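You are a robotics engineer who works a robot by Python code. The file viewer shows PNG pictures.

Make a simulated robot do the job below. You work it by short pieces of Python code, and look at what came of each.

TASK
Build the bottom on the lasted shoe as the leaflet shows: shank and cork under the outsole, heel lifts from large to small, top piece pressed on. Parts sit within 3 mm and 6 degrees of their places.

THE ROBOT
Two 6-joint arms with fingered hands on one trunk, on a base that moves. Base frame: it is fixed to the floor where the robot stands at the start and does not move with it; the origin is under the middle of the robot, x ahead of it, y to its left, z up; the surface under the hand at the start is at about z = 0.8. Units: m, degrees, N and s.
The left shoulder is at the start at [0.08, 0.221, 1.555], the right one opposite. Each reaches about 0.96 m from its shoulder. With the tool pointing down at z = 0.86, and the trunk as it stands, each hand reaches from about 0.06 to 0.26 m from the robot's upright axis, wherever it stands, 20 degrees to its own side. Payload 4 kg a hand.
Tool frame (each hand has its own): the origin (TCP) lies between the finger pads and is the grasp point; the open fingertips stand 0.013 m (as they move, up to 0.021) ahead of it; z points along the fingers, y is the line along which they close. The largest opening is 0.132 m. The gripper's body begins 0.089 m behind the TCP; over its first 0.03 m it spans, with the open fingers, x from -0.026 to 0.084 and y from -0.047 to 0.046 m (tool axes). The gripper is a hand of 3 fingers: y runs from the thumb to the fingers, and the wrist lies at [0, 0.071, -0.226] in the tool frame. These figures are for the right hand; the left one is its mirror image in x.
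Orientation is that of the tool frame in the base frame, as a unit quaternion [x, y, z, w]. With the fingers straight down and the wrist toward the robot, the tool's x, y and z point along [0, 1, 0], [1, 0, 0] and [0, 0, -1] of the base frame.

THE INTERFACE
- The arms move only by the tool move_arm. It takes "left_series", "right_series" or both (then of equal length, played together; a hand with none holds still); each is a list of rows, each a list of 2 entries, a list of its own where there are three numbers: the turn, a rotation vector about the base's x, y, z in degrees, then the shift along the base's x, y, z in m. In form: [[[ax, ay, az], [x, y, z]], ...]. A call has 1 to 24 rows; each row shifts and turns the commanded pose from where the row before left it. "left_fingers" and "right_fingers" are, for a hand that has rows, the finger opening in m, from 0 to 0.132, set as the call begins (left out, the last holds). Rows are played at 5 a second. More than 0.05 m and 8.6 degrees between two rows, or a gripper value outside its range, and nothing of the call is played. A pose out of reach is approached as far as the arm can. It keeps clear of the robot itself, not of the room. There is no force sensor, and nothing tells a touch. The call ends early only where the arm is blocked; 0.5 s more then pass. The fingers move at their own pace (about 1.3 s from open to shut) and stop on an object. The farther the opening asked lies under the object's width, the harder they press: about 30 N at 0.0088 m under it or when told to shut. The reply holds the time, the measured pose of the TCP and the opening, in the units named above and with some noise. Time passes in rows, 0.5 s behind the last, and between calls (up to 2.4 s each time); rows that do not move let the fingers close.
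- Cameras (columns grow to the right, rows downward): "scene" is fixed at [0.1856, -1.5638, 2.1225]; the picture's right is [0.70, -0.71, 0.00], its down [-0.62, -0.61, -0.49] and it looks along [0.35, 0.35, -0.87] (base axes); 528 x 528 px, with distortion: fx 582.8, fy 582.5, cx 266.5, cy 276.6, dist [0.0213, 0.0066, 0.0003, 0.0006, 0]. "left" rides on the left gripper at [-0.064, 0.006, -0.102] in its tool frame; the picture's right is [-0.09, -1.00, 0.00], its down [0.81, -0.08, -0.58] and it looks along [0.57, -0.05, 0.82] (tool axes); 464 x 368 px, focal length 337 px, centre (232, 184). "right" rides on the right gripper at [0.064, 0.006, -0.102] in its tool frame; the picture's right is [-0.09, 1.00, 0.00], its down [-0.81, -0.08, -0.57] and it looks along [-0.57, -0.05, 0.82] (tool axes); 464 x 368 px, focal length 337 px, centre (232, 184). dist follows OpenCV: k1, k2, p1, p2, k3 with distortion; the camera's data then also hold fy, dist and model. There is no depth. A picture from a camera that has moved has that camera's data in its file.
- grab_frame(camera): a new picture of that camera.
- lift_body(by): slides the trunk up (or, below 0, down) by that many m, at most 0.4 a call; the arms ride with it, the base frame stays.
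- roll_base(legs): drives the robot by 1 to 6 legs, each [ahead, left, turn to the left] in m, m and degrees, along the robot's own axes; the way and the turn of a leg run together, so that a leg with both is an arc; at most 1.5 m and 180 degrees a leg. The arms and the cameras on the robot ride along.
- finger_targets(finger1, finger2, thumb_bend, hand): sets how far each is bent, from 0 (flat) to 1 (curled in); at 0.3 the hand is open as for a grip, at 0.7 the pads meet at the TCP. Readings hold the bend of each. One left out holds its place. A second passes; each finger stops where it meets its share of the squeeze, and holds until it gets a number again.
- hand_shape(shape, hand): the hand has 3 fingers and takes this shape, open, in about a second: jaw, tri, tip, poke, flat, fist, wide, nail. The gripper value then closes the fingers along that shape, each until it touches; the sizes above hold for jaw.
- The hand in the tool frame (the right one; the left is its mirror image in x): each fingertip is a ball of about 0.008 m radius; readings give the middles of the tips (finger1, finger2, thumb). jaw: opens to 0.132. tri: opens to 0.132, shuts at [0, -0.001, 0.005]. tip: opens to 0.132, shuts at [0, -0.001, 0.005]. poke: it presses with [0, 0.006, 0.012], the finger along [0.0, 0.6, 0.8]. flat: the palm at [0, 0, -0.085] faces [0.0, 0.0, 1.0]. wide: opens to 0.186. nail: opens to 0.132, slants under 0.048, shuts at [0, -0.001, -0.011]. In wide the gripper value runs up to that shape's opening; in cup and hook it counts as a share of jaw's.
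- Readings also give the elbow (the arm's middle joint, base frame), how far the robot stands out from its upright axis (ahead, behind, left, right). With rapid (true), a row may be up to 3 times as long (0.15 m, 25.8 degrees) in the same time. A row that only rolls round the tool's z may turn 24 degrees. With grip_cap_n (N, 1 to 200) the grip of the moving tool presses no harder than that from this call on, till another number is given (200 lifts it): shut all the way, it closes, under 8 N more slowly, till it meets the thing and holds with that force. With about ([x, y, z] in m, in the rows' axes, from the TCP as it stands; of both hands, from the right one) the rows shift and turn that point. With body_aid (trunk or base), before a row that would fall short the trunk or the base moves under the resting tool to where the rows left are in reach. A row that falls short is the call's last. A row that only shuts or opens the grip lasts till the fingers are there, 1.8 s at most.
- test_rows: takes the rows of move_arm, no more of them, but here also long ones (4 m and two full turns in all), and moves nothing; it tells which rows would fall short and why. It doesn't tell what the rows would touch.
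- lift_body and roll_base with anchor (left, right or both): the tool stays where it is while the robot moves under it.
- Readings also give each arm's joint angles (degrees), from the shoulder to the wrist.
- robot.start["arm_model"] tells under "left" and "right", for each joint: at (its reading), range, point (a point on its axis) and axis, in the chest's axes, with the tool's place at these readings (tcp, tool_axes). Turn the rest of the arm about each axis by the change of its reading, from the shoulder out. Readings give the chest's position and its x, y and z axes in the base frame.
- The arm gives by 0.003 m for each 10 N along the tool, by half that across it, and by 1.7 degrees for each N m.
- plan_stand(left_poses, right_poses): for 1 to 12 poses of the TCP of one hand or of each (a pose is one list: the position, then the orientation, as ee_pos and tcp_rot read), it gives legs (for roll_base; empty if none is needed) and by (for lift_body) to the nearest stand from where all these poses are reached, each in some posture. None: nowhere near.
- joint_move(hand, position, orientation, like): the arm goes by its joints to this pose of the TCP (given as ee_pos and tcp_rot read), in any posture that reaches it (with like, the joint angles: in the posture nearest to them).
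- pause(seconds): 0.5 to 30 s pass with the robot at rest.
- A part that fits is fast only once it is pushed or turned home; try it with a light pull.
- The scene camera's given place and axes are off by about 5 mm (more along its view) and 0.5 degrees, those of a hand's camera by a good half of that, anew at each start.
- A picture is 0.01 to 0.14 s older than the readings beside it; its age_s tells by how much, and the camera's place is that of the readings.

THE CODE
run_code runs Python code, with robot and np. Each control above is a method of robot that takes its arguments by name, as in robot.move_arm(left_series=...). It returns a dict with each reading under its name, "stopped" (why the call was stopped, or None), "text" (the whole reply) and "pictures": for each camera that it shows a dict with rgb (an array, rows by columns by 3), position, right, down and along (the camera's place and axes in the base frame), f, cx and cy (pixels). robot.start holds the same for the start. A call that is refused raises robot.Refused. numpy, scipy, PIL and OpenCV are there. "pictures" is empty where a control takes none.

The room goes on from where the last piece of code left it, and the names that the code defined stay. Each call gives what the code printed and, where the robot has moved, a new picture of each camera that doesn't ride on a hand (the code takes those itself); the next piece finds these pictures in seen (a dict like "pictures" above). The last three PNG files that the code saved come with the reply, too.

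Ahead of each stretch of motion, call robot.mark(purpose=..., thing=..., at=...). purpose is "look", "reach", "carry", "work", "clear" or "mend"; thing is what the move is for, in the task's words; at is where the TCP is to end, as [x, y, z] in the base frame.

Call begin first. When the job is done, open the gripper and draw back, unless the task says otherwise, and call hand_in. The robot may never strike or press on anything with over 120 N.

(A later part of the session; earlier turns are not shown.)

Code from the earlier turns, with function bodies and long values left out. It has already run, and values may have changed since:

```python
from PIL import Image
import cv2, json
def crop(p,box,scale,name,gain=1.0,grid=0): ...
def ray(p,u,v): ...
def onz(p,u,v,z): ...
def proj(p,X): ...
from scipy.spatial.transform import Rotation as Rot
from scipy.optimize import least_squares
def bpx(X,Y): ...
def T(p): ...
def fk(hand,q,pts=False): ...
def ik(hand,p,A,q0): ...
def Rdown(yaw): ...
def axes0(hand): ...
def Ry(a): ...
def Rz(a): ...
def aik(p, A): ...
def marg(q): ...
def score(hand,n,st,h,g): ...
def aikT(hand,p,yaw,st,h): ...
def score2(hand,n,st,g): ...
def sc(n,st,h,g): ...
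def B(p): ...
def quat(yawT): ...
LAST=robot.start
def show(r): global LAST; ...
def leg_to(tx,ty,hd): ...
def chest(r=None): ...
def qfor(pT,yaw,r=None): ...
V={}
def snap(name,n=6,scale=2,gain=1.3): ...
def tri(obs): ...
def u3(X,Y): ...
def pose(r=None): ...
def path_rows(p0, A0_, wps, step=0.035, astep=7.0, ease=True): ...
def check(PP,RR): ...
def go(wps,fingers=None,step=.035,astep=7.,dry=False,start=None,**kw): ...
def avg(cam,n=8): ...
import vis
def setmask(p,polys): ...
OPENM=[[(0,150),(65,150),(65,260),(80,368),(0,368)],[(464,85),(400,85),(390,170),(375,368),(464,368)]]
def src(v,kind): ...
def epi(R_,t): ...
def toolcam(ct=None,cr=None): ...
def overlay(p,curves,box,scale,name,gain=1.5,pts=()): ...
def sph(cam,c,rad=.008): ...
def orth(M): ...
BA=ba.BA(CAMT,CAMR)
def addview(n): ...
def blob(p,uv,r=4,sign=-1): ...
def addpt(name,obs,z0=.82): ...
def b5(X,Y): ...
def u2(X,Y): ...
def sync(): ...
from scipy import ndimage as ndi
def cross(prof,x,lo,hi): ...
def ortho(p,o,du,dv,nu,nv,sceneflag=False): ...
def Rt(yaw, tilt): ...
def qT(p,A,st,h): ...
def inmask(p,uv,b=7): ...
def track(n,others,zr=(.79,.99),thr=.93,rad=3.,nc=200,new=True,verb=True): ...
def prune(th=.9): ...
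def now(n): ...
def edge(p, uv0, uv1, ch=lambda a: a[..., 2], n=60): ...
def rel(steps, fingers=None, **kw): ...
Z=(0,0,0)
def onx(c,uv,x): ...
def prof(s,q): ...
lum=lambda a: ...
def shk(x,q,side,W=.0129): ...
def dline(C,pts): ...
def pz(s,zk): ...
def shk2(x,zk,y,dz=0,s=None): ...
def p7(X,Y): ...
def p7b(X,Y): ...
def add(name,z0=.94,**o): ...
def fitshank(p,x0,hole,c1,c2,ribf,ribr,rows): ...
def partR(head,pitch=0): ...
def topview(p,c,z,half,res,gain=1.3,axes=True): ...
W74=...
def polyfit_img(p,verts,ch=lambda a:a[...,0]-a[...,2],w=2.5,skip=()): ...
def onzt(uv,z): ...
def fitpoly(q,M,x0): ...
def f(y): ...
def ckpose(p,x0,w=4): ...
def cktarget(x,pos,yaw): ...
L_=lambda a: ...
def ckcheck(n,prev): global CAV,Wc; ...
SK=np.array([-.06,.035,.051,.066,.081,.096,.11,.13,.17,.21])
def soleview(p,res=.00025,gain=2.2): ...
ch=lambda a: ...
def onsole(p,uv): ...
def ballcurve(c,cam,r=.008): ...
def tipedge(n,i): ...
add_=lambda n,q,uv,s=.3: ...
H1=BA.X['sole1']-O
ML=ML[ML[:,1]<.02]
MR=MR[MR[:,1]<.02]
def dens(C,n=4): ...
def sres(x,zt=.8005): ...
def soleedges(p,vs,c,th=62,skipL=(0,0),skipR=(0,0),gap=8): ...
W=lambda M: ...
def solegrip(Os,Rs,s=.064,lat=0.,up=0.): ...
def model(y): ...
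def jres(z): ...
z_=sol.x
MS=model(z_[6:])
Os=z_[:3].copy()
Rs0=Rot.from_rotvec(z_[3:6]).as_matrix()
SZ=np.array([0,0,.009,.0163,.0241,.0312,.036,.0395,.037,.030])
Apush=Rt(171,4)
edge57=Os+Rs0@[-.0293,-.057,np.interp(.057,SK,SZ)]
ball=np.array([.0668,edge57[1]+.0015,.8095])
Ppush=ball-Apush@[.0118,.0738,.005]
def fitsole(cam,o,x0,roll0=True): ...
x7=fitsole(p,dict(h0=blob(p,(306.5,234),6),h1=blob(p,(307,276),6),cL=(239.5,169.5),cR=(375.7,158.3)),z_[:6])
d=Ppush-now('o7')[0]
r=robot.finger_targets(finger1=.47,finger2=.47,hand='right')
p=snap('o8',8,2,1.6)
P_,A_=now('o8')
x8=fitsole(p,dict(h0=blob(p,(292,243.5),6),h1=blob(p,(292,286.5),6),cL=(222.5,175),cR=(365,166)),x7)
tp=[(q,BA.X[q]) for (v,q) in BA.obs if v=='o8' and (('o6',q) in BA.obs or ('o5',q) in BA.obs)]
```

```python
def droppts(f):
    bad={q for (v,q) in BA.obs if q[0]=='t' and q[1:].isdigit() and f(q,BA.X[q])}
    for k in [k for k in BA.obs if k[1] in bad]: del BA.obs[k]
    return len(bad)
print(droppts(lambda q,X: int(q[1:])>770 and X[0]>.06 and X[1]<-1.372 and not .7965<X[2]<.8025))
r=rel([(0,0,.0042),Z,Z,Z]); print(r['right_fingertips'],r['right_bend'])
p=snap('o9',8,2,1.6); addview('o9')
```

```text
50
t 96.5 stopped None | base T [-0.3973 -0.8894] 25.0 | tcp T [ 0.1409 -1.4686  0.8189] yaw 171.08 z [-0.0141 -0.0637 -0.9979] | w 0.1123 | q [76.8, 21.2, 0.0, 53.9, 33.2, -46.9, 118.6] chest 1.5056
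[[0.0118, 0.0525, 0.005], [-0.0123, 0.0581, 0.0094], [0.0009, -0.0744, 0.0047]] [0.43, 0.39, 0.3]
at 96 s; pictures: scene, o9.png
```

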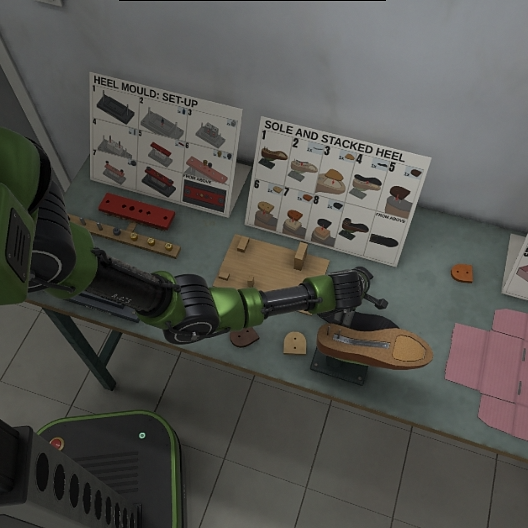

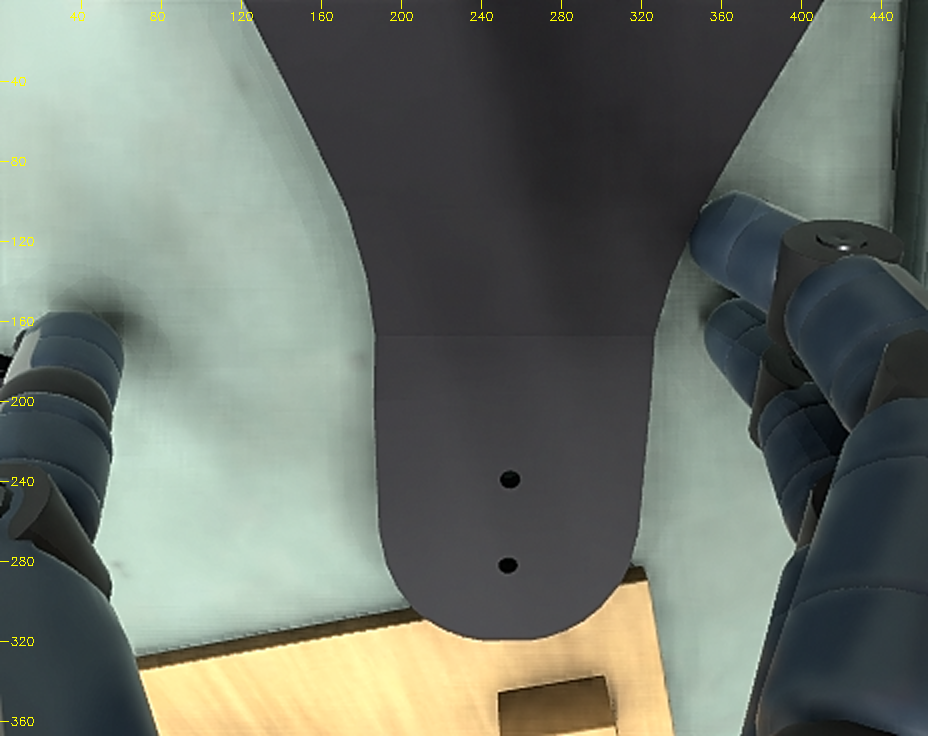

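```python
setmask(p,OPENM+W74[1:]+[[(115,0),(464,0),(420,368),(180,330)]])
track('o9',['o8','o7','o6','o5'],(.797,.806),thr=.93,rad=4,new=False)
BA.solve(verbose=['o9']); prune(); BA.solve(verbose=['o8','o9']); sync()
x9=fitsole(p,dict(h0=blob(p,(254.5,239.3),6),h1=blob(p,(253.3,282),6),cL=(186.7,168.5),cR=(326.5,166.3)),x8)
GP=np.array([0,-.0005,.0048])
def solegrip(x,s=.064,lat=0.,up=0.,dyaw=0.):
    Rs=Rot.from_rotvec(x[3:6]).as_matrix(); G=x[:3]+Rs@np.array([.0007+lat,-s,np.interp(s,SK,SZ)-.0027]); A=Rs@Rt(180.6+dyaw,27)
    return G-A@GP+[0,0,up],A
Pg,Ag=solegrip(x9,.074); print(Pg,np.degrees(np.arctan2(Ag[1,1],Ag[0,1])),'knuckle',Pg+Ag@[.012,.072,-.04],'balls',[(Pg+Ag@t).round(4) for t in ([.012,.049,.005],[-.012,.049,.005],[0,-.05,.004])])
for s in (.052,.063,.074,.085,.094): print(s,np.interp(-s,ML[:,1],ML[:,0]),np.interp(-s,MR[:,1],MR[:,0]))
go([(now('o9')[0]+[-.002,-.006,.018],Rt(169,8)),(Pg+[0,0,.02],Ag)],dry=True,start=now('o9'),step=.02);
```

```text
o9 old 14 new 0
mount mm [ 1.11  0.24 -2.17] deg [0.39 0.05 0.26] f,k [-0.      0.0002] pts 776
  o9 14 med 0.13 [ 0.44  0.13 -0.01] [-0.01  0.03 -0.01]
mount mm [ 1.11  0.25 -2.16] deg [0.39 0.05 0.26] f,k [-0.      0.0002] pts 776
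  o8 23 med 0.09 [-0.16  0.5  -0.64] [ 0.04 -0.06  0.09]
  o9 13 med 0.11 [ 0.57  0.25 -0.14] [-0.02 -0.01  0.03]
[ 0.1402 -1.4238  0.8064] [-14.2991   8.959   -0.0208] [-0.   0.6  0.3 -0.2 -0.  -1.2 -0.4  0.2  0.1 -0.1]
[ 0.122 -1.496  0.817] 166.2902915294235 knuckle [ 0.0522 -1.4779  0.8586] balls [array([ 0.0713, -1.4969,  0.8159]), array([ 0.0768, -1.4748,  0.8084]), array([ 0.1703, -1.509 ,  0.8133])]
0.052 0.029802656325532546 -0.028870521611959188
0.063 0.031260453153014865 -0.030379797641994725
0.074 0.034436807357565186 -0.032558462196684575
0.085 0.03801100387827483 -0.035349239911084775
0.094 0.04100804468467279 -0.03773230748222112
4 rows; margins [30, 31, 32, 32, 32]
at 96 s; pictures: none, as the robot has not moved
```

```python
Pg,Ag=solegrip(x9,.077); P9=now('o9')[0]
r=go([(P9+[-.001,-.003,.014],Rt(170,6)),(Pg+[.004,0,.02],Ag),(Pg+[0,0,.012],Ag)],fingers=.084,start=now('o9'),step=.015)
r=rel([Z,Z]); print(r['right_fingertips'])
p=snap('o10',8,2,1.8); addview('o10')
Rs=Rot.from_rotvec(x9[3:]).as_matrix(); print({k:vis.prj(p,Rs@m+x9[:3]).round(1) for k,m in MS.items()})
```

```text
5 rows; margins [30, 31, 32, 32, 32, 32]
t 98.1 stopped None | base T [-0.3973 -0.8894] 25.0 | tcp T [ 0.1207 -1.4998  0.8295] yaw 166.62 z [-0.065  -0.2973 -0.9526] | w 0.0848 | q [75.4, 16.1, 0.0, 61.6, 19.6, -37.2, 125.2] chest 1.5056
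t 98.6 stopped None | base T [-0.3973 -0.8894] 25.0 | tcp T [ 0.1204 -1.4994  0.8297] yaw 166.62 z [-0.065  -0.2973 -0.9526] | w 0.0846 | q [75.4, 16.1, 0.0, 61.7, 19.6, -37.2, 125.2] chest 1.5056
[[0.0118, 0.0503, 0.0046], [-0.0112, 0.0488, 0.005], [0.0001, -0.0508, 0.0052]]
{'h0': array([241.3, 308.8]), 'h1': array([244.8, 352.9]), 'cL': array([176.2, 243.8]), 'cR': array([297.2, 236.5]), 'dL': array([114.8, 121.9]), 'dR': array([326.6, 104.8])}
at 99 s; pictures: scene, o10.png
```

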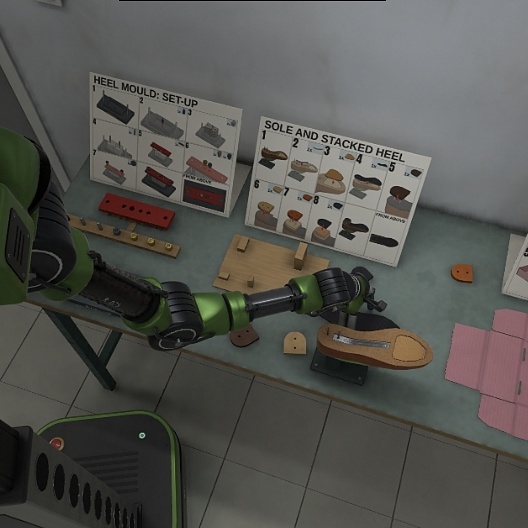

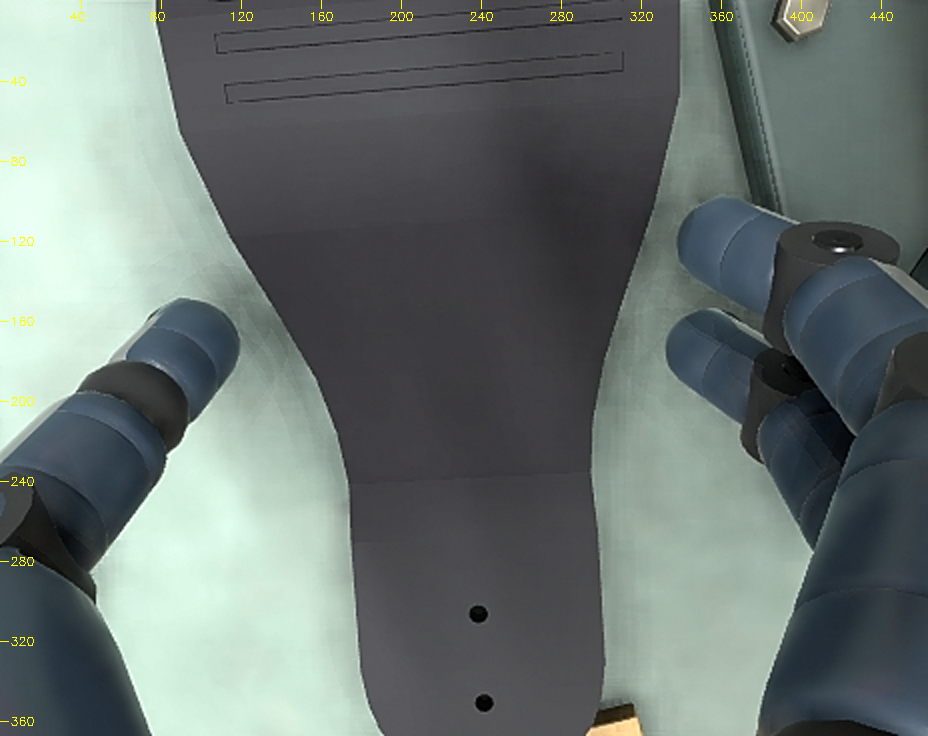

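```python
ims=[]
for c in [(174.5,241.5),(294.7,235.3),(114.5,118),(327,102),(89.5,66),(338.7,46)]:
    b=(int(c[0])-14,int(c[1])-14,int(c[0])+14,int(c[1])+14); overlay(p,[],b,10,'z.png',3.2,[c]); ims.append(np.array(Image.open('z.png')))
Image.fromarray(np.vstack([np.hstack(ims[:3]),np.hstack(ims[3:])])).save('z.png')
x10=fitsole(p,dict(h0=blob(p,(238.7,306.5),6.5),h1=blob(p,(241.8,351),6.5),cL=(174.5,241.5),cR=(294.7,235.3),dL=(114.5,118),dR=(327,102)),x9)
Pg,Ag=solegrip(x10,.077); P_,A_=now('o10'); print(Pg-P_,Rot.from_matrix(Ag@A_.T).as_rotvec(degrees=True))
```

```text
[ 0.1411 -1.4252  0.8062] [-15.0074   8.996   -0.0431] [-0.   0.4  0.2 -0.2 -0.1 -0.5  0.9 -0.3 -0.2 -0.6 -0.5  0.9  0.1 -0. ]
[ 0.0005 -0.0009 -0.0117] [-0.1488  0.2471 -1.014 ]
at 99 s; pictures: z.png
```

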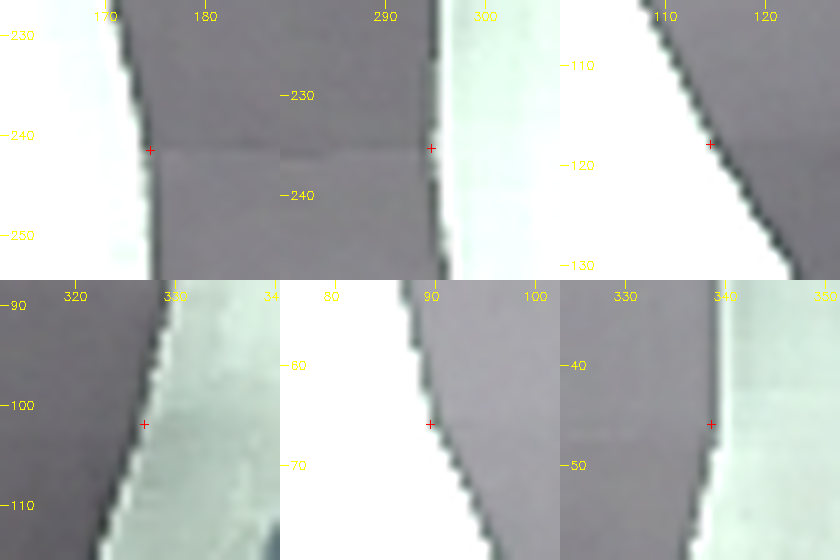

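```python
d=Pg-P_
r=rel([(d*.6,(0,0,-.5)),(d*.4,(0,0,-.3)),Z])
p=snap('o11',6,2,1.8); addview('o11')
Rs=Rot.from_rotvec(x10[3:]).as_matrix(); pr={k:vis.prj(p,Rs@m+x10[:3]).round(1) for k,m in MS.items()}; print(pr, blob(p,pr['h0'],7))
overlay(p,[vis.prj(p,ML@Rs.T+x10[:3]),vis.prj(p,MR@Rs.T+x10[:3])],(0,0,464,368),2,'o11.png',2.2,list(pr.values()))
```

```text
t 99.6 stopped None | base T [-0.3973 -0.8894] 25.0 | tcp T [ 0.1217 -1.4991  0.8192] yaw 165.36 z [-0.0752 -0.2956 -0.9524] | w 0.085 | q [75.0, 17.1, 0.0, 58.3, 19.1, -34.6, 126.2] chest 1.5056
{'h0': array([243.8, 319.6]), 'h1': array([247.9, 366.3]), 'cL': array([173.7, 251. ]), 'cR': array([303. , 242.1]), 'dL': array([104.8, 120.8]), 'dR': array([335.6, 100.1])} [243.5542 321.8241]
at 100 s; pictures: scene, o11.png
```

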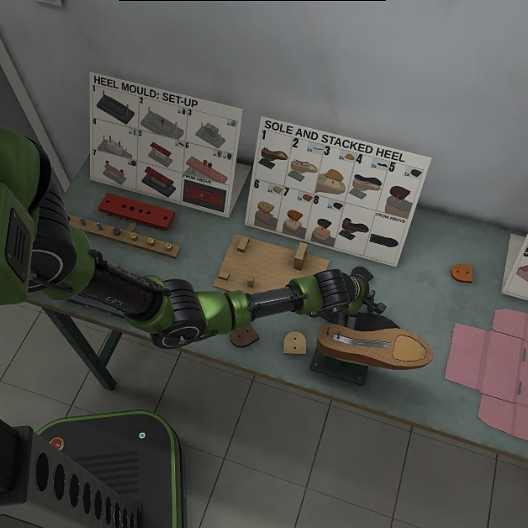

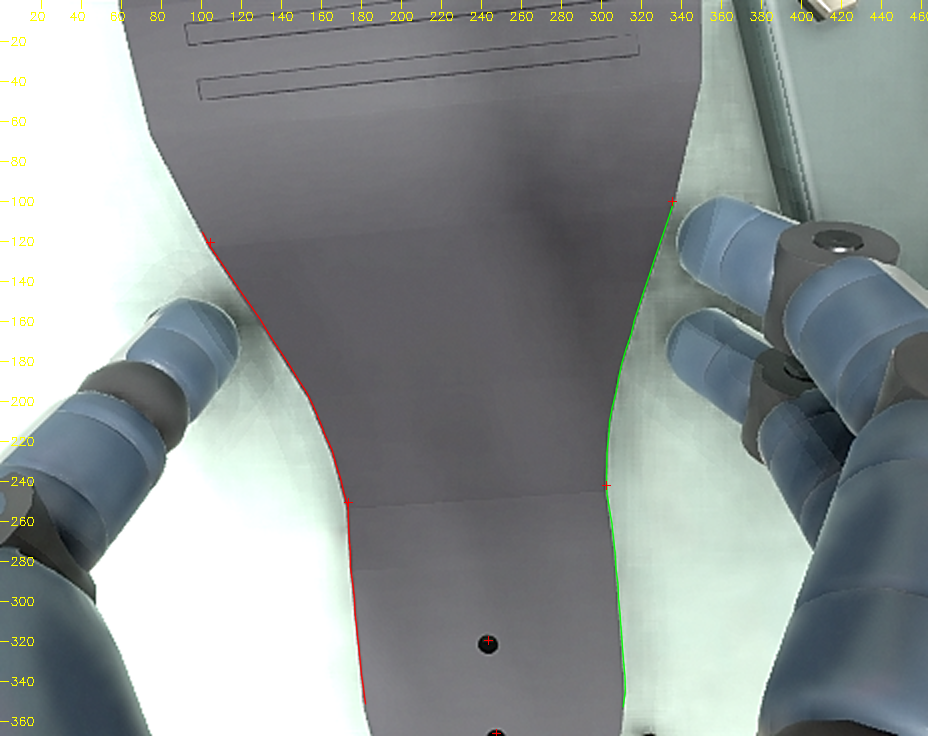

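```python
tc=toolcam(*BA.mount())
def solein(p,o,x0,vs=None,verbose=True):
    def f(z):
        Rr=Rot.from_rotvec(z[3:6]).as_matrix()
        r=[(vis.prj(tc,Rr@MS[k]+z[:3])-uv)*(2 if k[0]=='h' else 1) for k,uv in o.items()]
        return np.concatenate(r)
    s=least_squares(f,x0,loss='soft_l1',x_scale=[.001]*3+[.02]*3); Rr=Rot.from_rotvec(s.x[3:6]).as_matrix()
    if verbose:
        print('res',s.fun.round(1))
        for ss,lat in ((.0877,-.036),(.0663,-.031),(.077,.0354)): print('  mid',(Rr@[lat,-ss,np.interp(ss,SK,SZ)-.0027]+s.x[:3]).round(4))
    return s.x
P_,A_=now('o11'); x0=np.r_[A_.T@(x10[:3]-P_),Rot.from_matrix(A_.T@Rs).as_rotvec()]
ims=[]
cs=[(173,252.7),(303,244),(104,122.5),(335.7,100.5)]
for c in cs:
    b=(int(c[0])-14,int(c[1])-14,int(c[0])+14,int(c[1])+14); overlay(p,[],b,10,'z.png',3.2,[c]); ims.append(np.array(Image.open('z.png')))
Image.fromarray(np.hstack(ims)).save('z.png')
y11=solein(p,dict(h0=blob(p,(243.5,321.8),7),cL=cs[0],cR=cs[1],dL=cs[2],dR=cs[3]),x0)
```

```text
res [ 0.2  0.   0.1  0.2 -0.  -0.2 -0.2 -0.5 -0.1  0.5]
  mid [0.0126 0.0364 0.0058]
  mid [-0.0113  0.0312  0.0057]
  mid [ 0.0012 -0.0351  0.0058]
at 100 s; pictures: z.png
```

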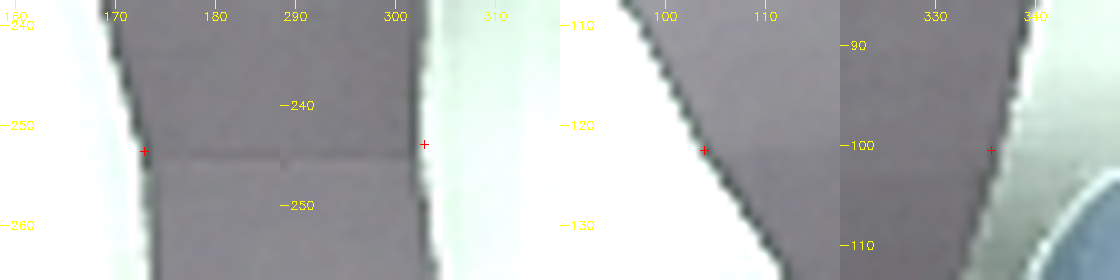

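```python
r=rel([(0,0,-.0013),Z,Z,Z],fingers=.058,grip_cap_n=15); print(r['right_fingertips'],r['right_bend'])
p=snap('o12',8,2,1.8); addview('o12')
def solepred(y): Rr=Rot.from_rotvec(y[3:6]).as_matrix(); return {k:vis.prj(tc,Rr@m+y[:3]) for k,m in MS.items()},[vis.prj(tc,ML@Rr.T+y[:3]),vis.prj(tc,MR@Rr.T+y[:3])]
pr,cu=solepred(y11)
overlay(p,cu,(0,0,464,368),2,'o12.png',2.2,list(pr.values()))
```

```text
t 101.0 stopped None | base T [-0.3973 -0.8894] 25.0 | tcp T [ 0.1219 -1.4993  0.818 ] yaw 165.33 z [-0.0788 -0.2971 -0.9516] | w 0.0637 | q [75.0, 17.2, 0.0, 57.8, 18.9, -34.3, 126.1] chest 1.5056
[[0.0121, 0.0432, 0.0047], [-0.0117, 0.0381, 0.0058], [-0.0006, -0.0393, 0.0036]] [0.49, 0.52, 0.5]
at 101 s; pictures: scene, o12.png
```

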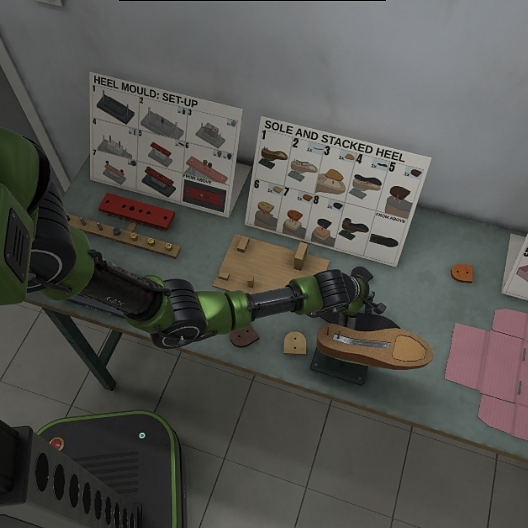

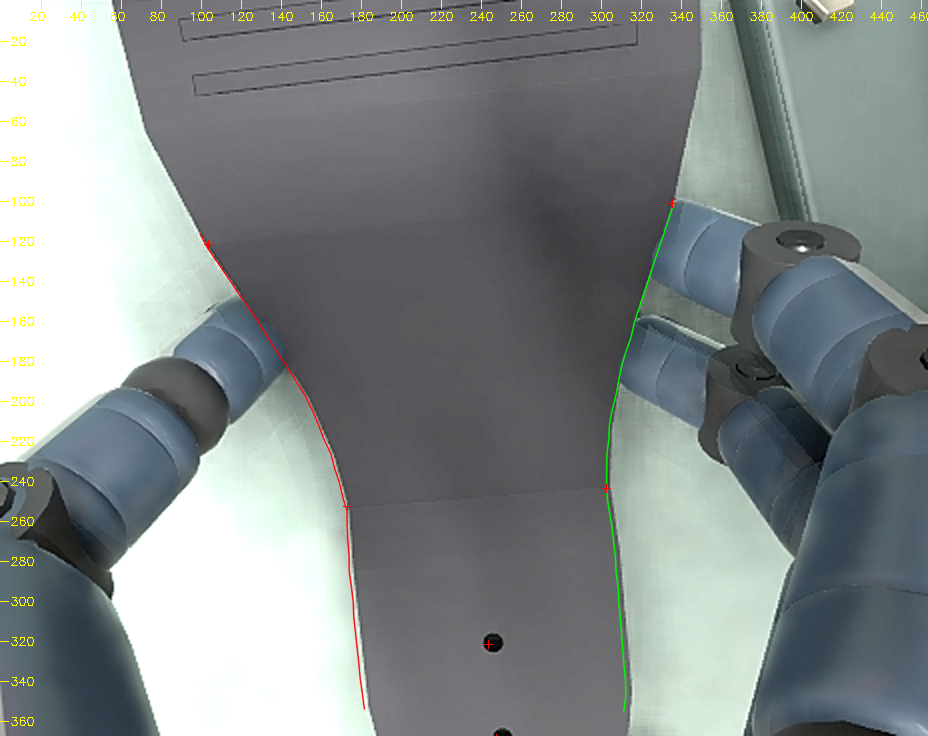

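```python
robot.mark(purpose='carry',thing='outsole',at=B([.0155,-1.537,.963]).tolist())
r=rel([(0,0,.004),(.003,0,.008),(.004,0,.006),Z,Z]); print(r['right_fingertips'],r['right_bend'])
p=snap('o13',8,2,1.8); addview('o13')
overlay(p,cu,(0,0,464,368),2,'o13.png',2.2,list(pr.values()))
def follow(a,b,pts,h=9,rad=12):
    out=[]
    ga,gb=[cv2.GaussianBlur(x['rgb'].mean(2).astype(np.float32),(0,0),.7) for x in (a,b)]
    for u,v in pts:
        u0,v0=int(round(u)),int(round(v)); t=ga[v0-h:v0+h+1,u0-h:u0+h+1]; y0=max(v0-h-rad,0); x0=max(u0-h-rad,0); s=gb[y0:v0+h+rad+1,x0:u0+h+rad+1]
        m=cv2.matchTemplate(s,t,cv2.TM_CCOEFF_NORMED); j,i=np.unravel_index(m.argmax(),m.shape)
        sub=lambda a,b,c:(a-c)/(2*(a-2*b+c))
        try: di,dj=sub(*m[j,i-1:i+2]),sub(*m[j-1:j+2,i])
        except Exception: di=dj=0
        out.append((x0+i+di+h-u0,y0+j+dj+h-v0,m.max()))
    return np.array(out)
FP=[(246,321),(97,42),(317,16)]
print(follow(V['o12'],p,FP).round(2))
```

```text
t 102.1 stopped None | base T [-0.3973 -0.8894] 25.0 | tcp T [ 0.1297 -1.4993  0.834 ] yaw 165.44 z [-0.0769 -0.3008 -0.9506] | w 0.0637 | q [74.3, 16.7, 0.0, 61.6, 16.9, -37.0, 128.8] chest 1.5052
[[0.0117, 0.042, 0.0057], [-0.0117, 0.0381, 0.0058], [-0.0001, -0.0415, 0.0039]] [0.49, 0.52, 0.5]
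[[-0.64  0.37  0.97]
 [-0.59 -0.52  0.76]
 [-1.77 -0.56  0.85]]
at 102 s; pictures: scene, o13.png
```

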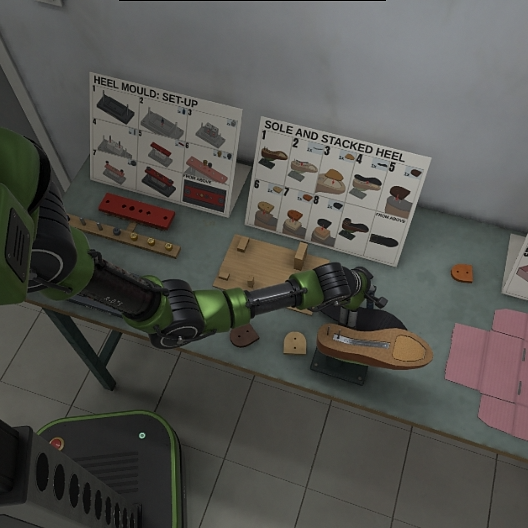

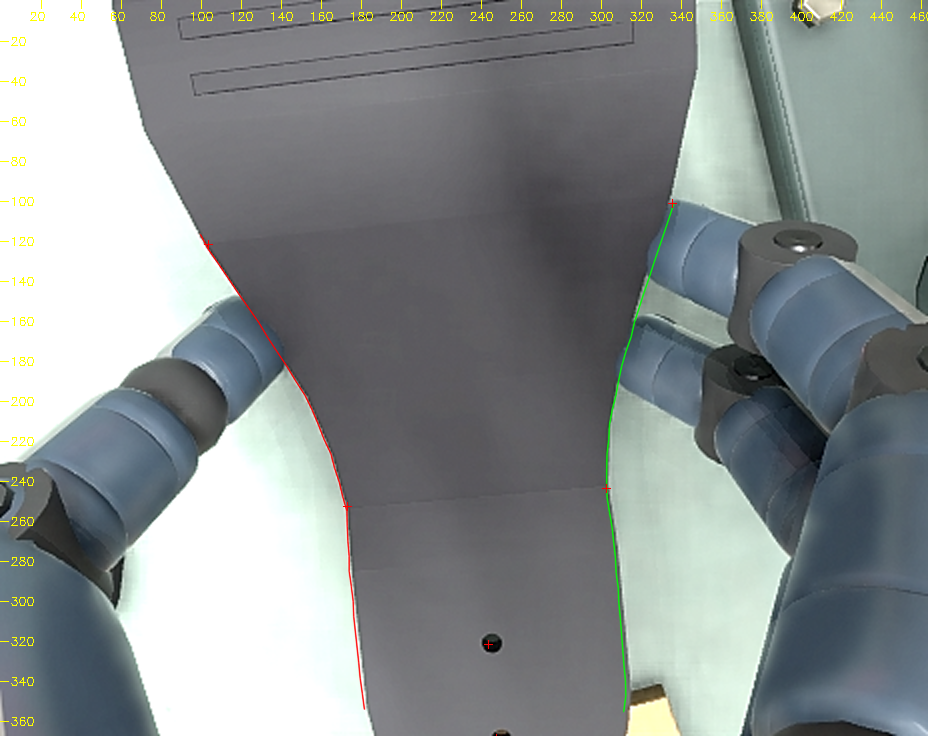

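```python
r=go([((.133,-1.505,.875),Rt(175,22))],step=.015,astep=3.5)
r=rel([Z,Z]); print(r['right_fingertips'],r['right_bend'])
p=snap('o14',8,2,1.8); addview('o14')
overlay(p,cu,(0,0,464,368),2,'o14.png',2.2,list(pr.values()))
print(follow(V['o13'],p,FP).round(2))
```

```text
4 rows; margins [33, 33, 33, 32, 32]
t 103.5 stopped None | base T [-0.3973 -0.8894] 25.0 | tcp T [ 0.1339 -1.5054  0.8764] yaw 175.22 z [-0.0261 -0.3716 -0.928 ] | w 0.0636 | q [75.4, 14.2, 0.0, 71.2, 21.9, -44.8, 116.3] chest 1.5052
t 103.9 stopped None | base T [-0.3973 -0.8894] 25.0 | tcp T [ 0.1338 -1.5053  0.8763] yaw 175.22 z [-0.0261 -0.3716 -0.928 ] | w 0.0636 | q [75.4, 14.2, 0.0, 71.2, 21.9, -44.7, 116.3] chest 1.5052
[[0.0117, 0.042, 0.0057], [-0.0117, 0.0381, 0.0058], [-0.0001, -0.0415, 0.0039]] [0.49, 0.52, 0.5]
[[-0.03  2.09  0.58]
 [-0.01 -0.04  0.97]
 [-0.09 -0.12  0.95]]
at 104 s; pictures: scene, o14.png
```

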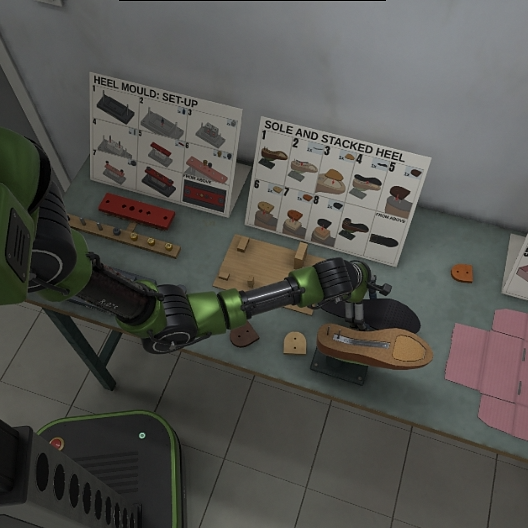

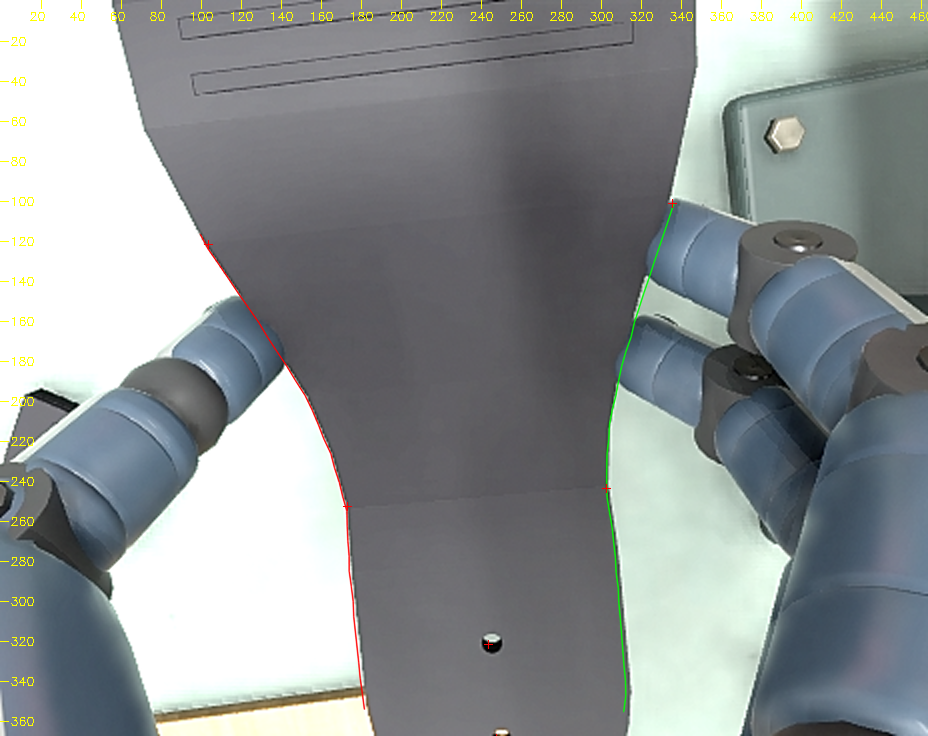

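```python
q=V['o13']; cs=[(174.3,253),(303.7,243.7),(101.5,121),(334.5,97.5)]
ims=[]
for c in cs:
    b=(int(c[0])-14,int(c[1])-14,int(c[0])+14,int(c[1])+14); overlay(p,[],b,10,'z.png',3.2,[c]); ims.append(np.array(Image.open('z.png')))
Image.fromarray(np.hstack(ims)).save('z.png')
def soleedgefit(p,h0,x0,c2=None):
    eL,eR=soleedges(p,list(range(198,364,5)),([0,368],[238,246]),14,gap=18)
    eL2,eR2=soleedges(p,list(range(100,140,4)),([0,368],[225,225]),25,gap=60,skipR=(0,400),skipL=(0,118))
    def f(z):
        Rr=Rot.from_rotvec(z[3:6]).as_matrix(); Wt=lambda M: vis.prj(tc,M@Rr.T+z[:3])
        r=[(Wt(np.zeros(3))-h0)*3,dline(Wt(ML),eL[eL[:,1]<350])*.4,dline(Wt(MR),eR[eR[:,1]<350])*.4]
        r+=[Wt(MS[k])-c for k,c in c2.items()]
        return np.concatenate(r)
    s=least_squares(f,x0,loss='soft_l1',x_scale=[.001]*3+[.02]*3); print(np.median(abs(s.fun)).round(2),s.fun[-8:].round(1),s.x[:3]); return s.x
h0=blob(q,(245.5,321.3),7); print(h0)
y13=solein(q,dict(h0=h0,cL=cs[0],cR=cs[1],dL=cs[2],dR=cs[3]),y11); print(y13[:3])
y13b=soleedgefit(p,h0,y13,dict(cL=cs[0],cR=cs[1],dL=cs[2],dR=cs[3]))
for y in (y13,y13b):
    At=Rot.from_rotvec(y[3:]).as_matrix().T; print('yaw',np.degrees(np.arctan2(At[1,1],At[0,1])),'z',At[:,2],'y',At[:,1],'hole rel',At@y[:3])
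```

```text
[245.4834 321.3155]
res [-0.3  0.3 -0.4 -0.7  0.8 -1.   0.2  0.5 -0.   0. ]
  mid [0.0143 0.0358 0.0049]
  mid [-0.0098  0.0311  0.0048]
  mid [ 0.0015 -0.0354  0.0058]
[-0.0754  0.0006 -0.0126]
0.08 [-0.5 -0.4  0.5 -1.4  0.4  0.6  0.  -0.1] [-0.0755  0.0006 -0.0126]
yaw 179.79744970816975 z [ 0.0152 -0.4555 -0.8901] y [-0.9998  0.0035 -0.0189] hole rel [ 0.0001  0.0729 -0.0231]
yaw 179.71394840478598 z [ 0.0061 -0.4565 -0.8897] y [-0.9999  0.005  -0.0094] hole rel [-0.      0.0729 -0.0233]
at 104 s; pictures: z.png
```

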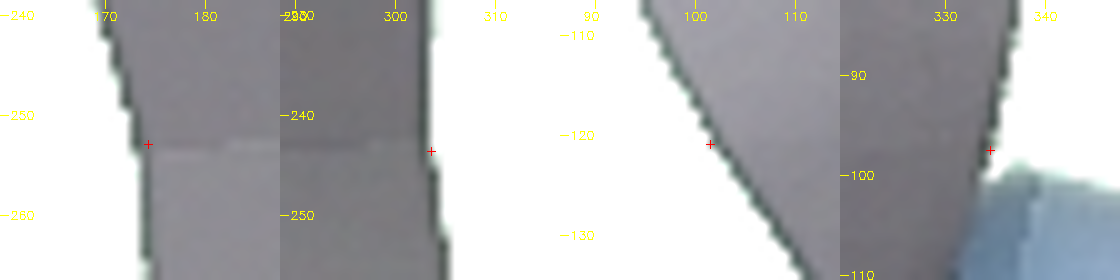

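```python
At=Rt(179.7,27.2); hT=y13b[:3].copy()
Pth=np.r_[BA.X['pinF'][:2],BA.X['pinF'][2]+.005]-At@hT; print(Pth)
r=go([((.127,-1.522,.96),Rt(179,26)),((.10,-1.532,1.008),At),(Pth+[.045,0,.009],At)],step=.025,astep=4)
show(robot.pause(seconds=.5))
p=snap('o15',10,2,1.6); addview('o15'); print(follow(V['o14'],p,FP).round(2))
print(vis.prj(p,np.array([BA.X['pinF'],BA.X['pinR'],BA.X['pinFb'],BA.X['pinRb']])))
```

```text
[ 0.016  -1.5338  1.0069]
9 rows; margins [32, 32, 32, 31, 31, 30, 28, 27, 24, 23]
t 106.2 stopped None | base T [-0.3973 -0.8894] 25.0 | tcp T [ 0.06   -1.5336  1.016 ] yaw 179.54 z [-0.0096 -0.4564 -0.8897] | w 0.0635 | q [84.5, 9.5, 0.0, 99.7, 23.5, -68.3, 110.1] chest 1.5057
t 106.7 stopped None | base T [-0.3973 -0.8894] 25.0 | tcp T [ 0.0602 -1.5337  1.0158] yaw 179.63 z [-0.0092 -0.4567 -0.8896] | w 0.0635 | q [84.5, 9.5, 0.0, 99.6, 23.4, -68.3, 110.1] chest 1.5057
[[-0.28  0.22  0.94]
 [ 0.06 -0.95  0.96]
 [-0.09 -0.88  0.91]]
[[334.2915 299.8053]
 [337.0873 344.4835]
 [315.0272 265.5442]
 [318.6689 303.6231]]
at 107 s; pictures: scene, o15.png
```

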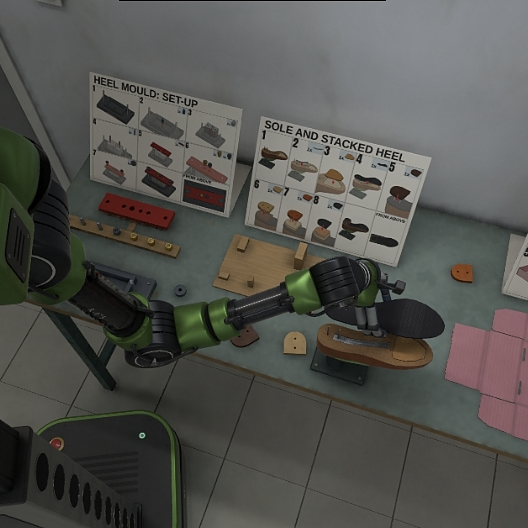

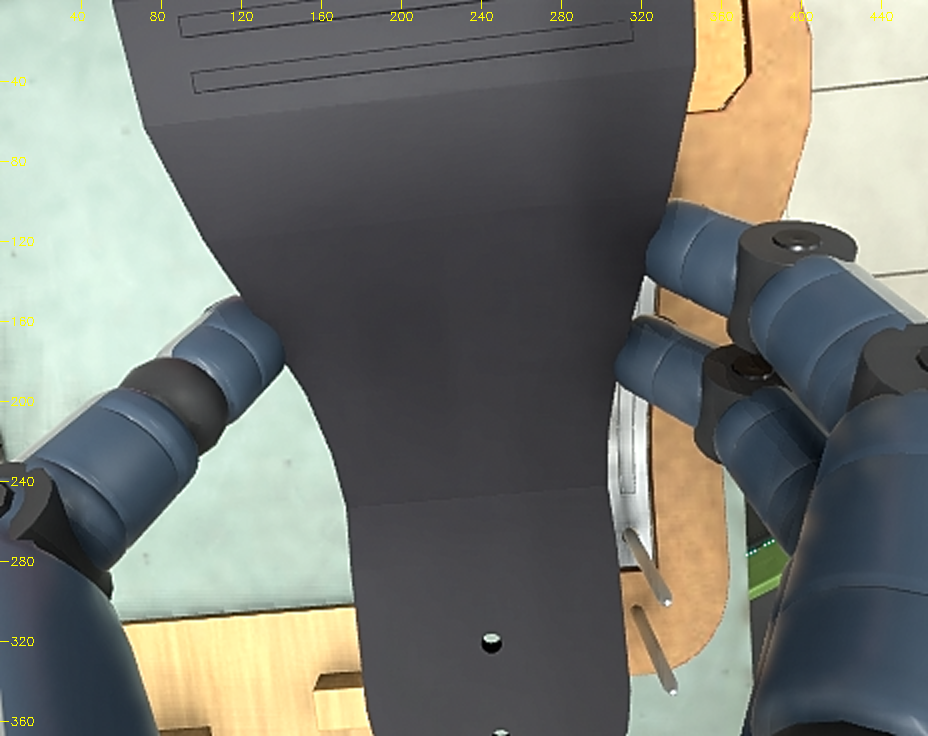

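```python
SOLEM=[[(52,0),(350,0),(340,100),(322,140),(307,200),(307,250),(318,330),(316,368),(180,368),(168,240),(140,185),(68,65)],[(0,225),(62,175),(110,143),(145,150),(145,190),(58,300),(84,368),(0,368)],[(464,150),(430,105),(330,95),(305,160),(305,192),(345,215),(392,280),(370,368),(464,368)]]
setmask(p,SOLEM)
tF=blob(p,(333.7,301),2.5,1); tR=blob(p,(336.7,346),2.5,1); print(tF,tR)
add_('o5','pinF',blob(V['o5'],(325,262.6),2.5,1)); add_('o5','pinR',blob(V['o5'],(326.2,305.5),2.5,1))
add_('o15','pinF',tF,.25); add_('o15','pinR',tR,.25)
track('o15',['o5','c17','s7','c15','s3'],(.797,.98),thr=.93,rad=4)
BA.solve(verbose=['o15']); prune(); BA.solve(verbose=['o5','o15']); sync(); print(BA.res[('o15','pinF')],BA.res[('o15','pinR')],BA.X['pinF'],BA.X['pinR'])
def holefit(p,c,r0=5,ry=None):
    # outline of a hole with light showing through: edges against the part's own brightness
    g=ndi.gaussian_filter(p['rgb'].mean(2),.5); pts=[]
    for a in np.radians(np.arange(0,360,10)):
        d=np.array([np.cos(a),np.sin(a)]); t=np.arange(r0+4,r0-2.5,-.1); s=vis.samp(g,c+t[:,None]*d,3)
        bg=np.median(s[:12]); inner=s[-12:].mean()
        if abs(inner-bg)<12: continue
        k=np.where(((s-bg)/(inner-bg))>.5)[0]
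        if len(k): pts.append(c+t[k[0]]*d)
    pts=np.array(pts)
    s=least_squares(lambda x:(np.hypot((pts[:,0]-x[0])/x[2],(pts[:,1]-x[1])/x[3])-1)*r0,[*c,r0,r0],loss='soft_l1',f_scale=.2); return s.x
for n in ('o13','o14','o15'): print(n,holefit(V[n],np.array([245.3,321.3])))
overlay(p,[],(230,305,265,368),12,'z.png',2.5)
```

```text
[333.2158 300.9851] [336.0592 345.6041]
o15 old 38 new 40
mount mm [ 1.16  0.25 -2.03] deg [0.39 0.05 0.26] f,k [0.0001 0.0001] pts 816
  o15 80 med 0.15 [-0.58 -0.58 -0.01] [ 0.04 -0.02 -0.04]
mount mm [ 1.15  0.24 -2.03] deg [0.39 0.05 0.26] f,k [0.0001 0.    ] pts 815
  o5 160 med 0.14 [-0.7   0.03 -0.02] [ 0.01  0.09 -0.08]
  o15 75 med 0.14 [-0.56 -0.61  0.02] [ 0.04 -0.01 -0.03]
[-0.0191 -0.0022] [-0.0163 -0.0151] [ 0.0159 -1.4609  0.9785] [ 0.0157 -1.4369  0.9785]
o13 [245.5208 321.0957   4.8776   4.6832]
o14 [245.4731 321.2336   4.9471   4.7577]
o15 [245.3364 321.2349   4.9826   4.8086]
at 107 s; pictures: z.png
```

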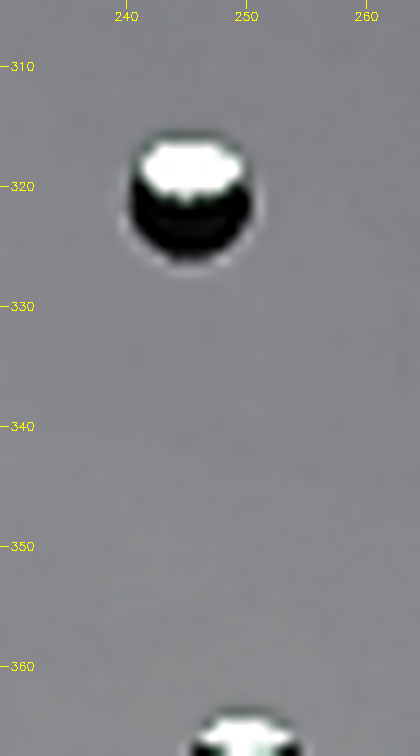

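```python
tc=toolcam(*BA.mount())
y15=soleedgefit(p,np.array([245.3,321.2]),y13b,dict(cL=(173.5,253),cR=(303.3,242.7),dL=(101.5,120.3),dR=(334.5,96.7)))
def holesW(n,y):
    P_,A_=now(n); Rr=Rot.from_rotvec(y[3:]).as_matrix(); return P_+A_@y[:3],P_+A_@(y[:3]+Rr@H1)
print(vis.prj(tc,y15[:3]+Rot.from_rotvec(y15[3:]).as_matrix()@H1))
f_,r_=holesW('o15',y15); print(f_,r_,r_-f_,BA.X['pinR']-BA.X['pinF'])
d=(BA.X['pinF']+BA.X['pinR'])/2+[0,0,.008]-(f_+r_)/2; print(d)
r=rel([d*[.3,.3,0],d*[.4,.4,.2],d*[.24,.24,.4],d*[.06,.06,.4],Z,Z])
p=snap('o16',10,2,1.6); addview('o16'); setmask(p,SOLEM); print(follow(V['o15'],p,FP).round(2))
track('o16',['o15','o5','c17','s7','c15','s3'],(.797,.98),thr=.93,rad=4)
BA.solve(verbose=['o16']); prune(); BA.solve(verbose=['o16']); sync()
f_,r_=holesW('o16',y15); print(f_-BA.X['pinF'],r_-BA.X['pinR'])
```

```text
0.07 [-0.2 -0.4  0.5 -1.   0.4  0.4  0.  -0.2] [-0.0752  0.0005 -0.0125]
[249.9566 368.9136]
[ 0.0598 -1.4615  0.9926] [ 0.0596 -1.4376  0.9927] [-0.0001  0.0239  0.0001] [-0.0001  0.024   0.    ]
[-0.0439  0.0007 -0.0062]
t 108.0 stopped None | base T [-0.3973 -0.8894] 25.0 | tcp T [ 0.0159 -1.5331  1.01  ] yaw 179.52 z [-0.0106 -0.455  -0.8904] | w 0.0635 | q [89.7, 6.2, 0.0, 102.8, 26.9, -70.2, 105.3] chest 1.5057
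[[-0.05 -0.37  0.81]
 [-0.23 -0.17  0.87]
 [-0.21 -0.15  0.83]]
o16 old 37 new 7
mount mm [ 1.2   0.27 -2.  ] deg [0.39 0.04 0.25] f,k [0.0001 0.    ] pts 822
  o16 44 med 0.21 [ 0.63 -0.19  0.58] [-0.   -0.03  0.04]
mount mm [ 1.19  0.28 -1.98] deg [0.39 0.04 0.25] f,k [ 0.0001 -0.    ] pts 822
  o16 36 med 0.16 [ 0.49 -0.3   0.51] [ 0.01 -0.07  0.06]
[0.0002 0.0001 0.0082] [0.0001 0.     0.0083]
at 108 s; pictures: scene, o16.png
```

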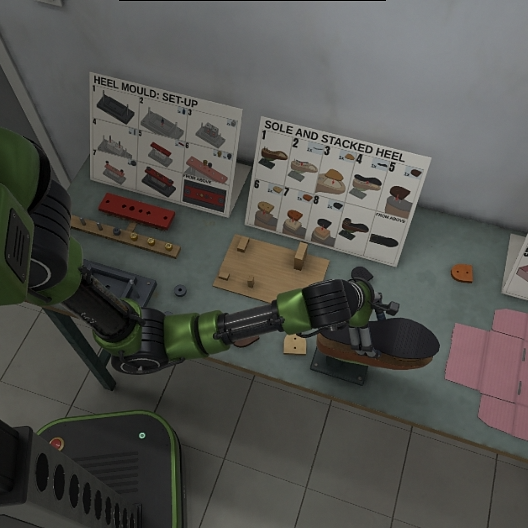

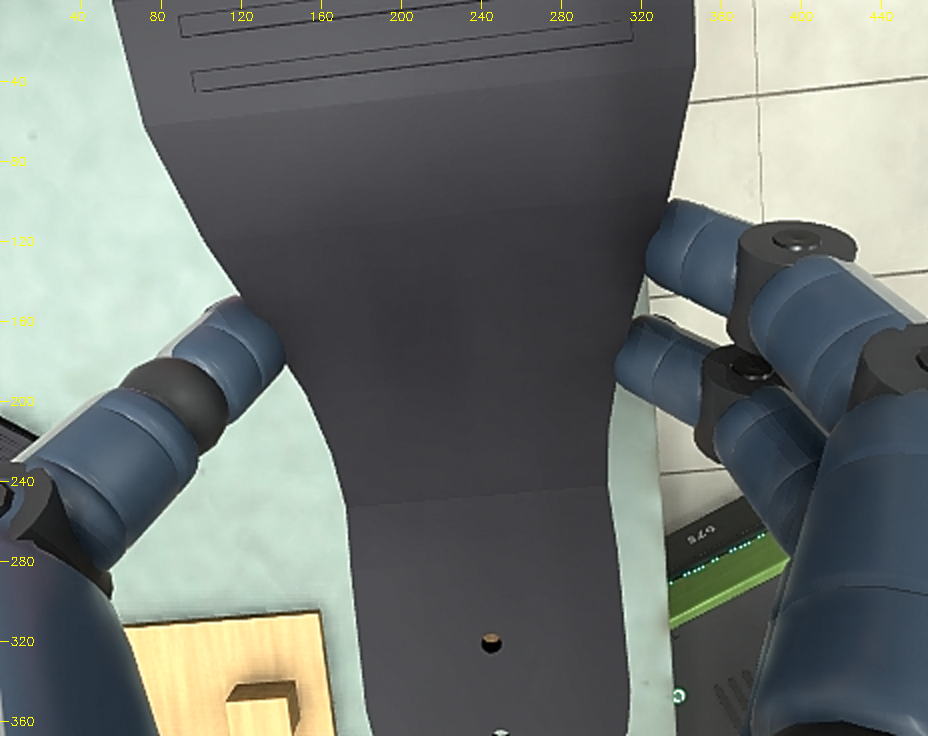

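```python
r=rel([(-.0001,0,-.004),(0,0,-.003),(0,0,-.003),Z])
p=snap('o17',8,2,1.6); addview('o17'); setmask(p,SOLEM); print(follow(V['o16'],p,FP).round(2))
overlay(p,[],(225,305,270,368),12,'z.png',2.2)
```

```text
t 109.1 stopped None | base T [-0.3973 -0.8894] 25.0 | tcp T [ 0.0166 -1.5349  0.9997] yaw 179.52 z [-0.0106 -0.455  -0.8904] | w 0.0637 | q [89.7, 5.8, 0.0, 101.6, 27.1, -68.8, 104.5] chest 1.5057
[[-0.95  4.93  0.72]
 [ 1.16 -2.11  0.86]
 [-1.49 -1.29  0.86]]
at 109 s; pictures: scene, o17.png, z.png
```

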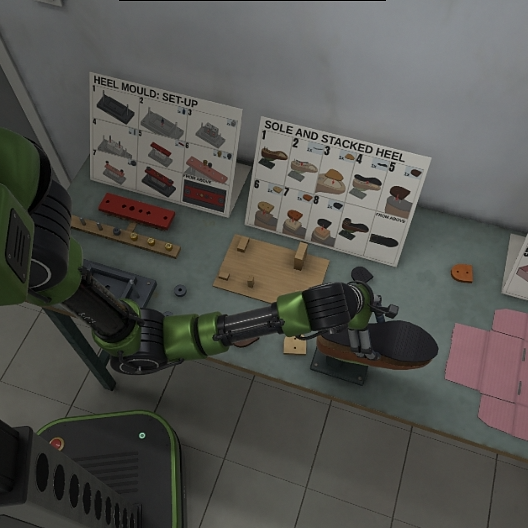

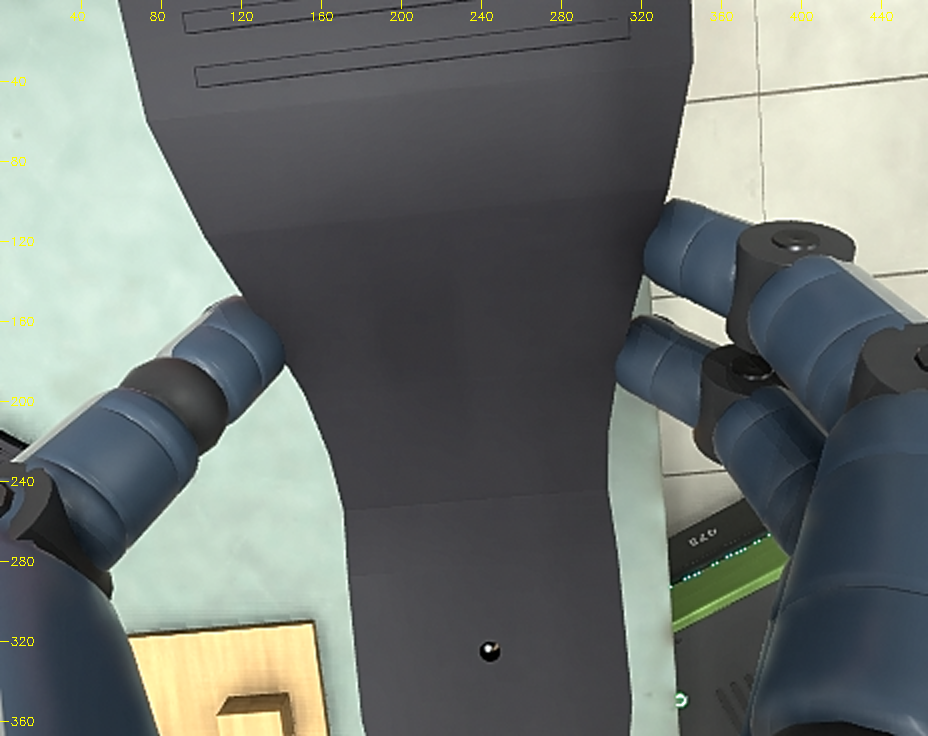

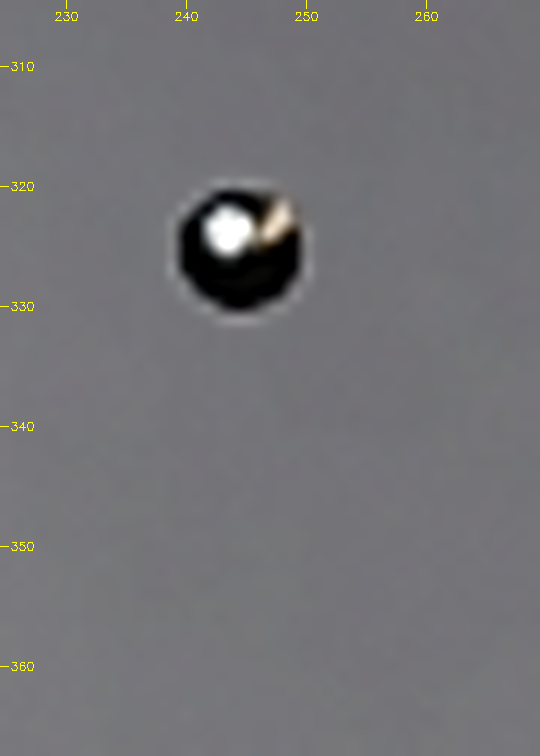

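```python
track('o17',['o16','o15','o5','c17'],(.797,.84),thr=.93,rad=5)
tF=blob(p,(243.5,323.7),2.5,1); print(tF)
BA.solve(verbose=['o17']); prune(); BA.solve(verbose=['o16','o17']); sync(); print(vis.prj(p,BA.X['pinF']),now('o16')[0],now('o17')[0])
cs=[(172,254.5),(303.7,244.5),(103,118.5),(332.7,94.5)]; ims=[]
for c in cs:
    b=(int(c[0])-14,int(c[1])-14,int(c[0])+14,int(c[1])+14); overlay(p,[],b,10,'z.png',3.2,[c]); ims.append(np.array(Image.open('z.png')))
Image.fromarray(np.hstack(ims)).save('z.png')
h0=holefit(p,np.array([244.4,325.1]))[:2]; print(h0)
y17=soleedgefit(p,h0,y15,dict(cL=cs[0],cR=cs[1],dL=cs[2],dR=cs[3]))
f_,r_=holesW('o17',y17); print(f_-BA.X['pinF'],r_-BA.X['pinR'])
Rr=Rot.from_rotvec(y17[3:]).as_matrix(); print(Rot.from_matrix(now('o17')[1]@Rr).as_euler('ZXY',degrees=True))
for y in (y15,y17):
    Rr=Rot.from_rotvec(y[3:]).as_matrix(); print([(Rr@[lat,-ss,np.interp(ss,SK,SZ)-.0027]+y[:3]).round(4) for ss,lat in ((.086,-.036),(.0645,-.031),(.075,.0354))])
```

```text
o17 old 40 new 12
[243.6003 323.7361]
mount mm [ 1.28  0.27 -2.02] deg [0.38 0.04 0.25] f,k [ 0.0001 -0.0001] pts 834
  o17 52 med 0.22 [ 0.11 -0.16  0.48] [0.14 0.01 0.05]
mount mm [ 1.26  0.28 -2.  ] deg [0.38 0.04 0.25] f,k [ 0.0002 -0.0001] pts 831
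  o16 41 med 0.17 [ 0.5  -0.    0.55] [-0.05 -0.06  0.03]
  o17 40 med 0.19 [-0.14 -0.11  0.49] [ 0.11 -0.04  0.08]
[244.287  324.5703] [ 0.0162 -1.5332  1.0098] [ 0.0155 -1.5345  1.0002]
[244.6069 325.6693]
0.07 [ 0.2  0.1  0.1 -0.7 -0.1 -0.2  0.1  0.3] [-0.0743  0.0002 -0.0153]
[-0.0001 -0.0003  0.0017] [-0.0001 -0.0004  0.0029]
[-0.1982  3.0138  0.1152]
[array([0.0122, 0.0361, 0.0061]), array([-0.0119,  0.0312,  0.0059]), array([-0.0003, -0.0353,  0.0055])]
[array([0.0122, 0.0359, 0.0074]), array([-0.0119,  0.031 ,  0.006 ]), array([-0.0003, -0.0355,  0.0062])]
at 109 s; pictures: z.png
```

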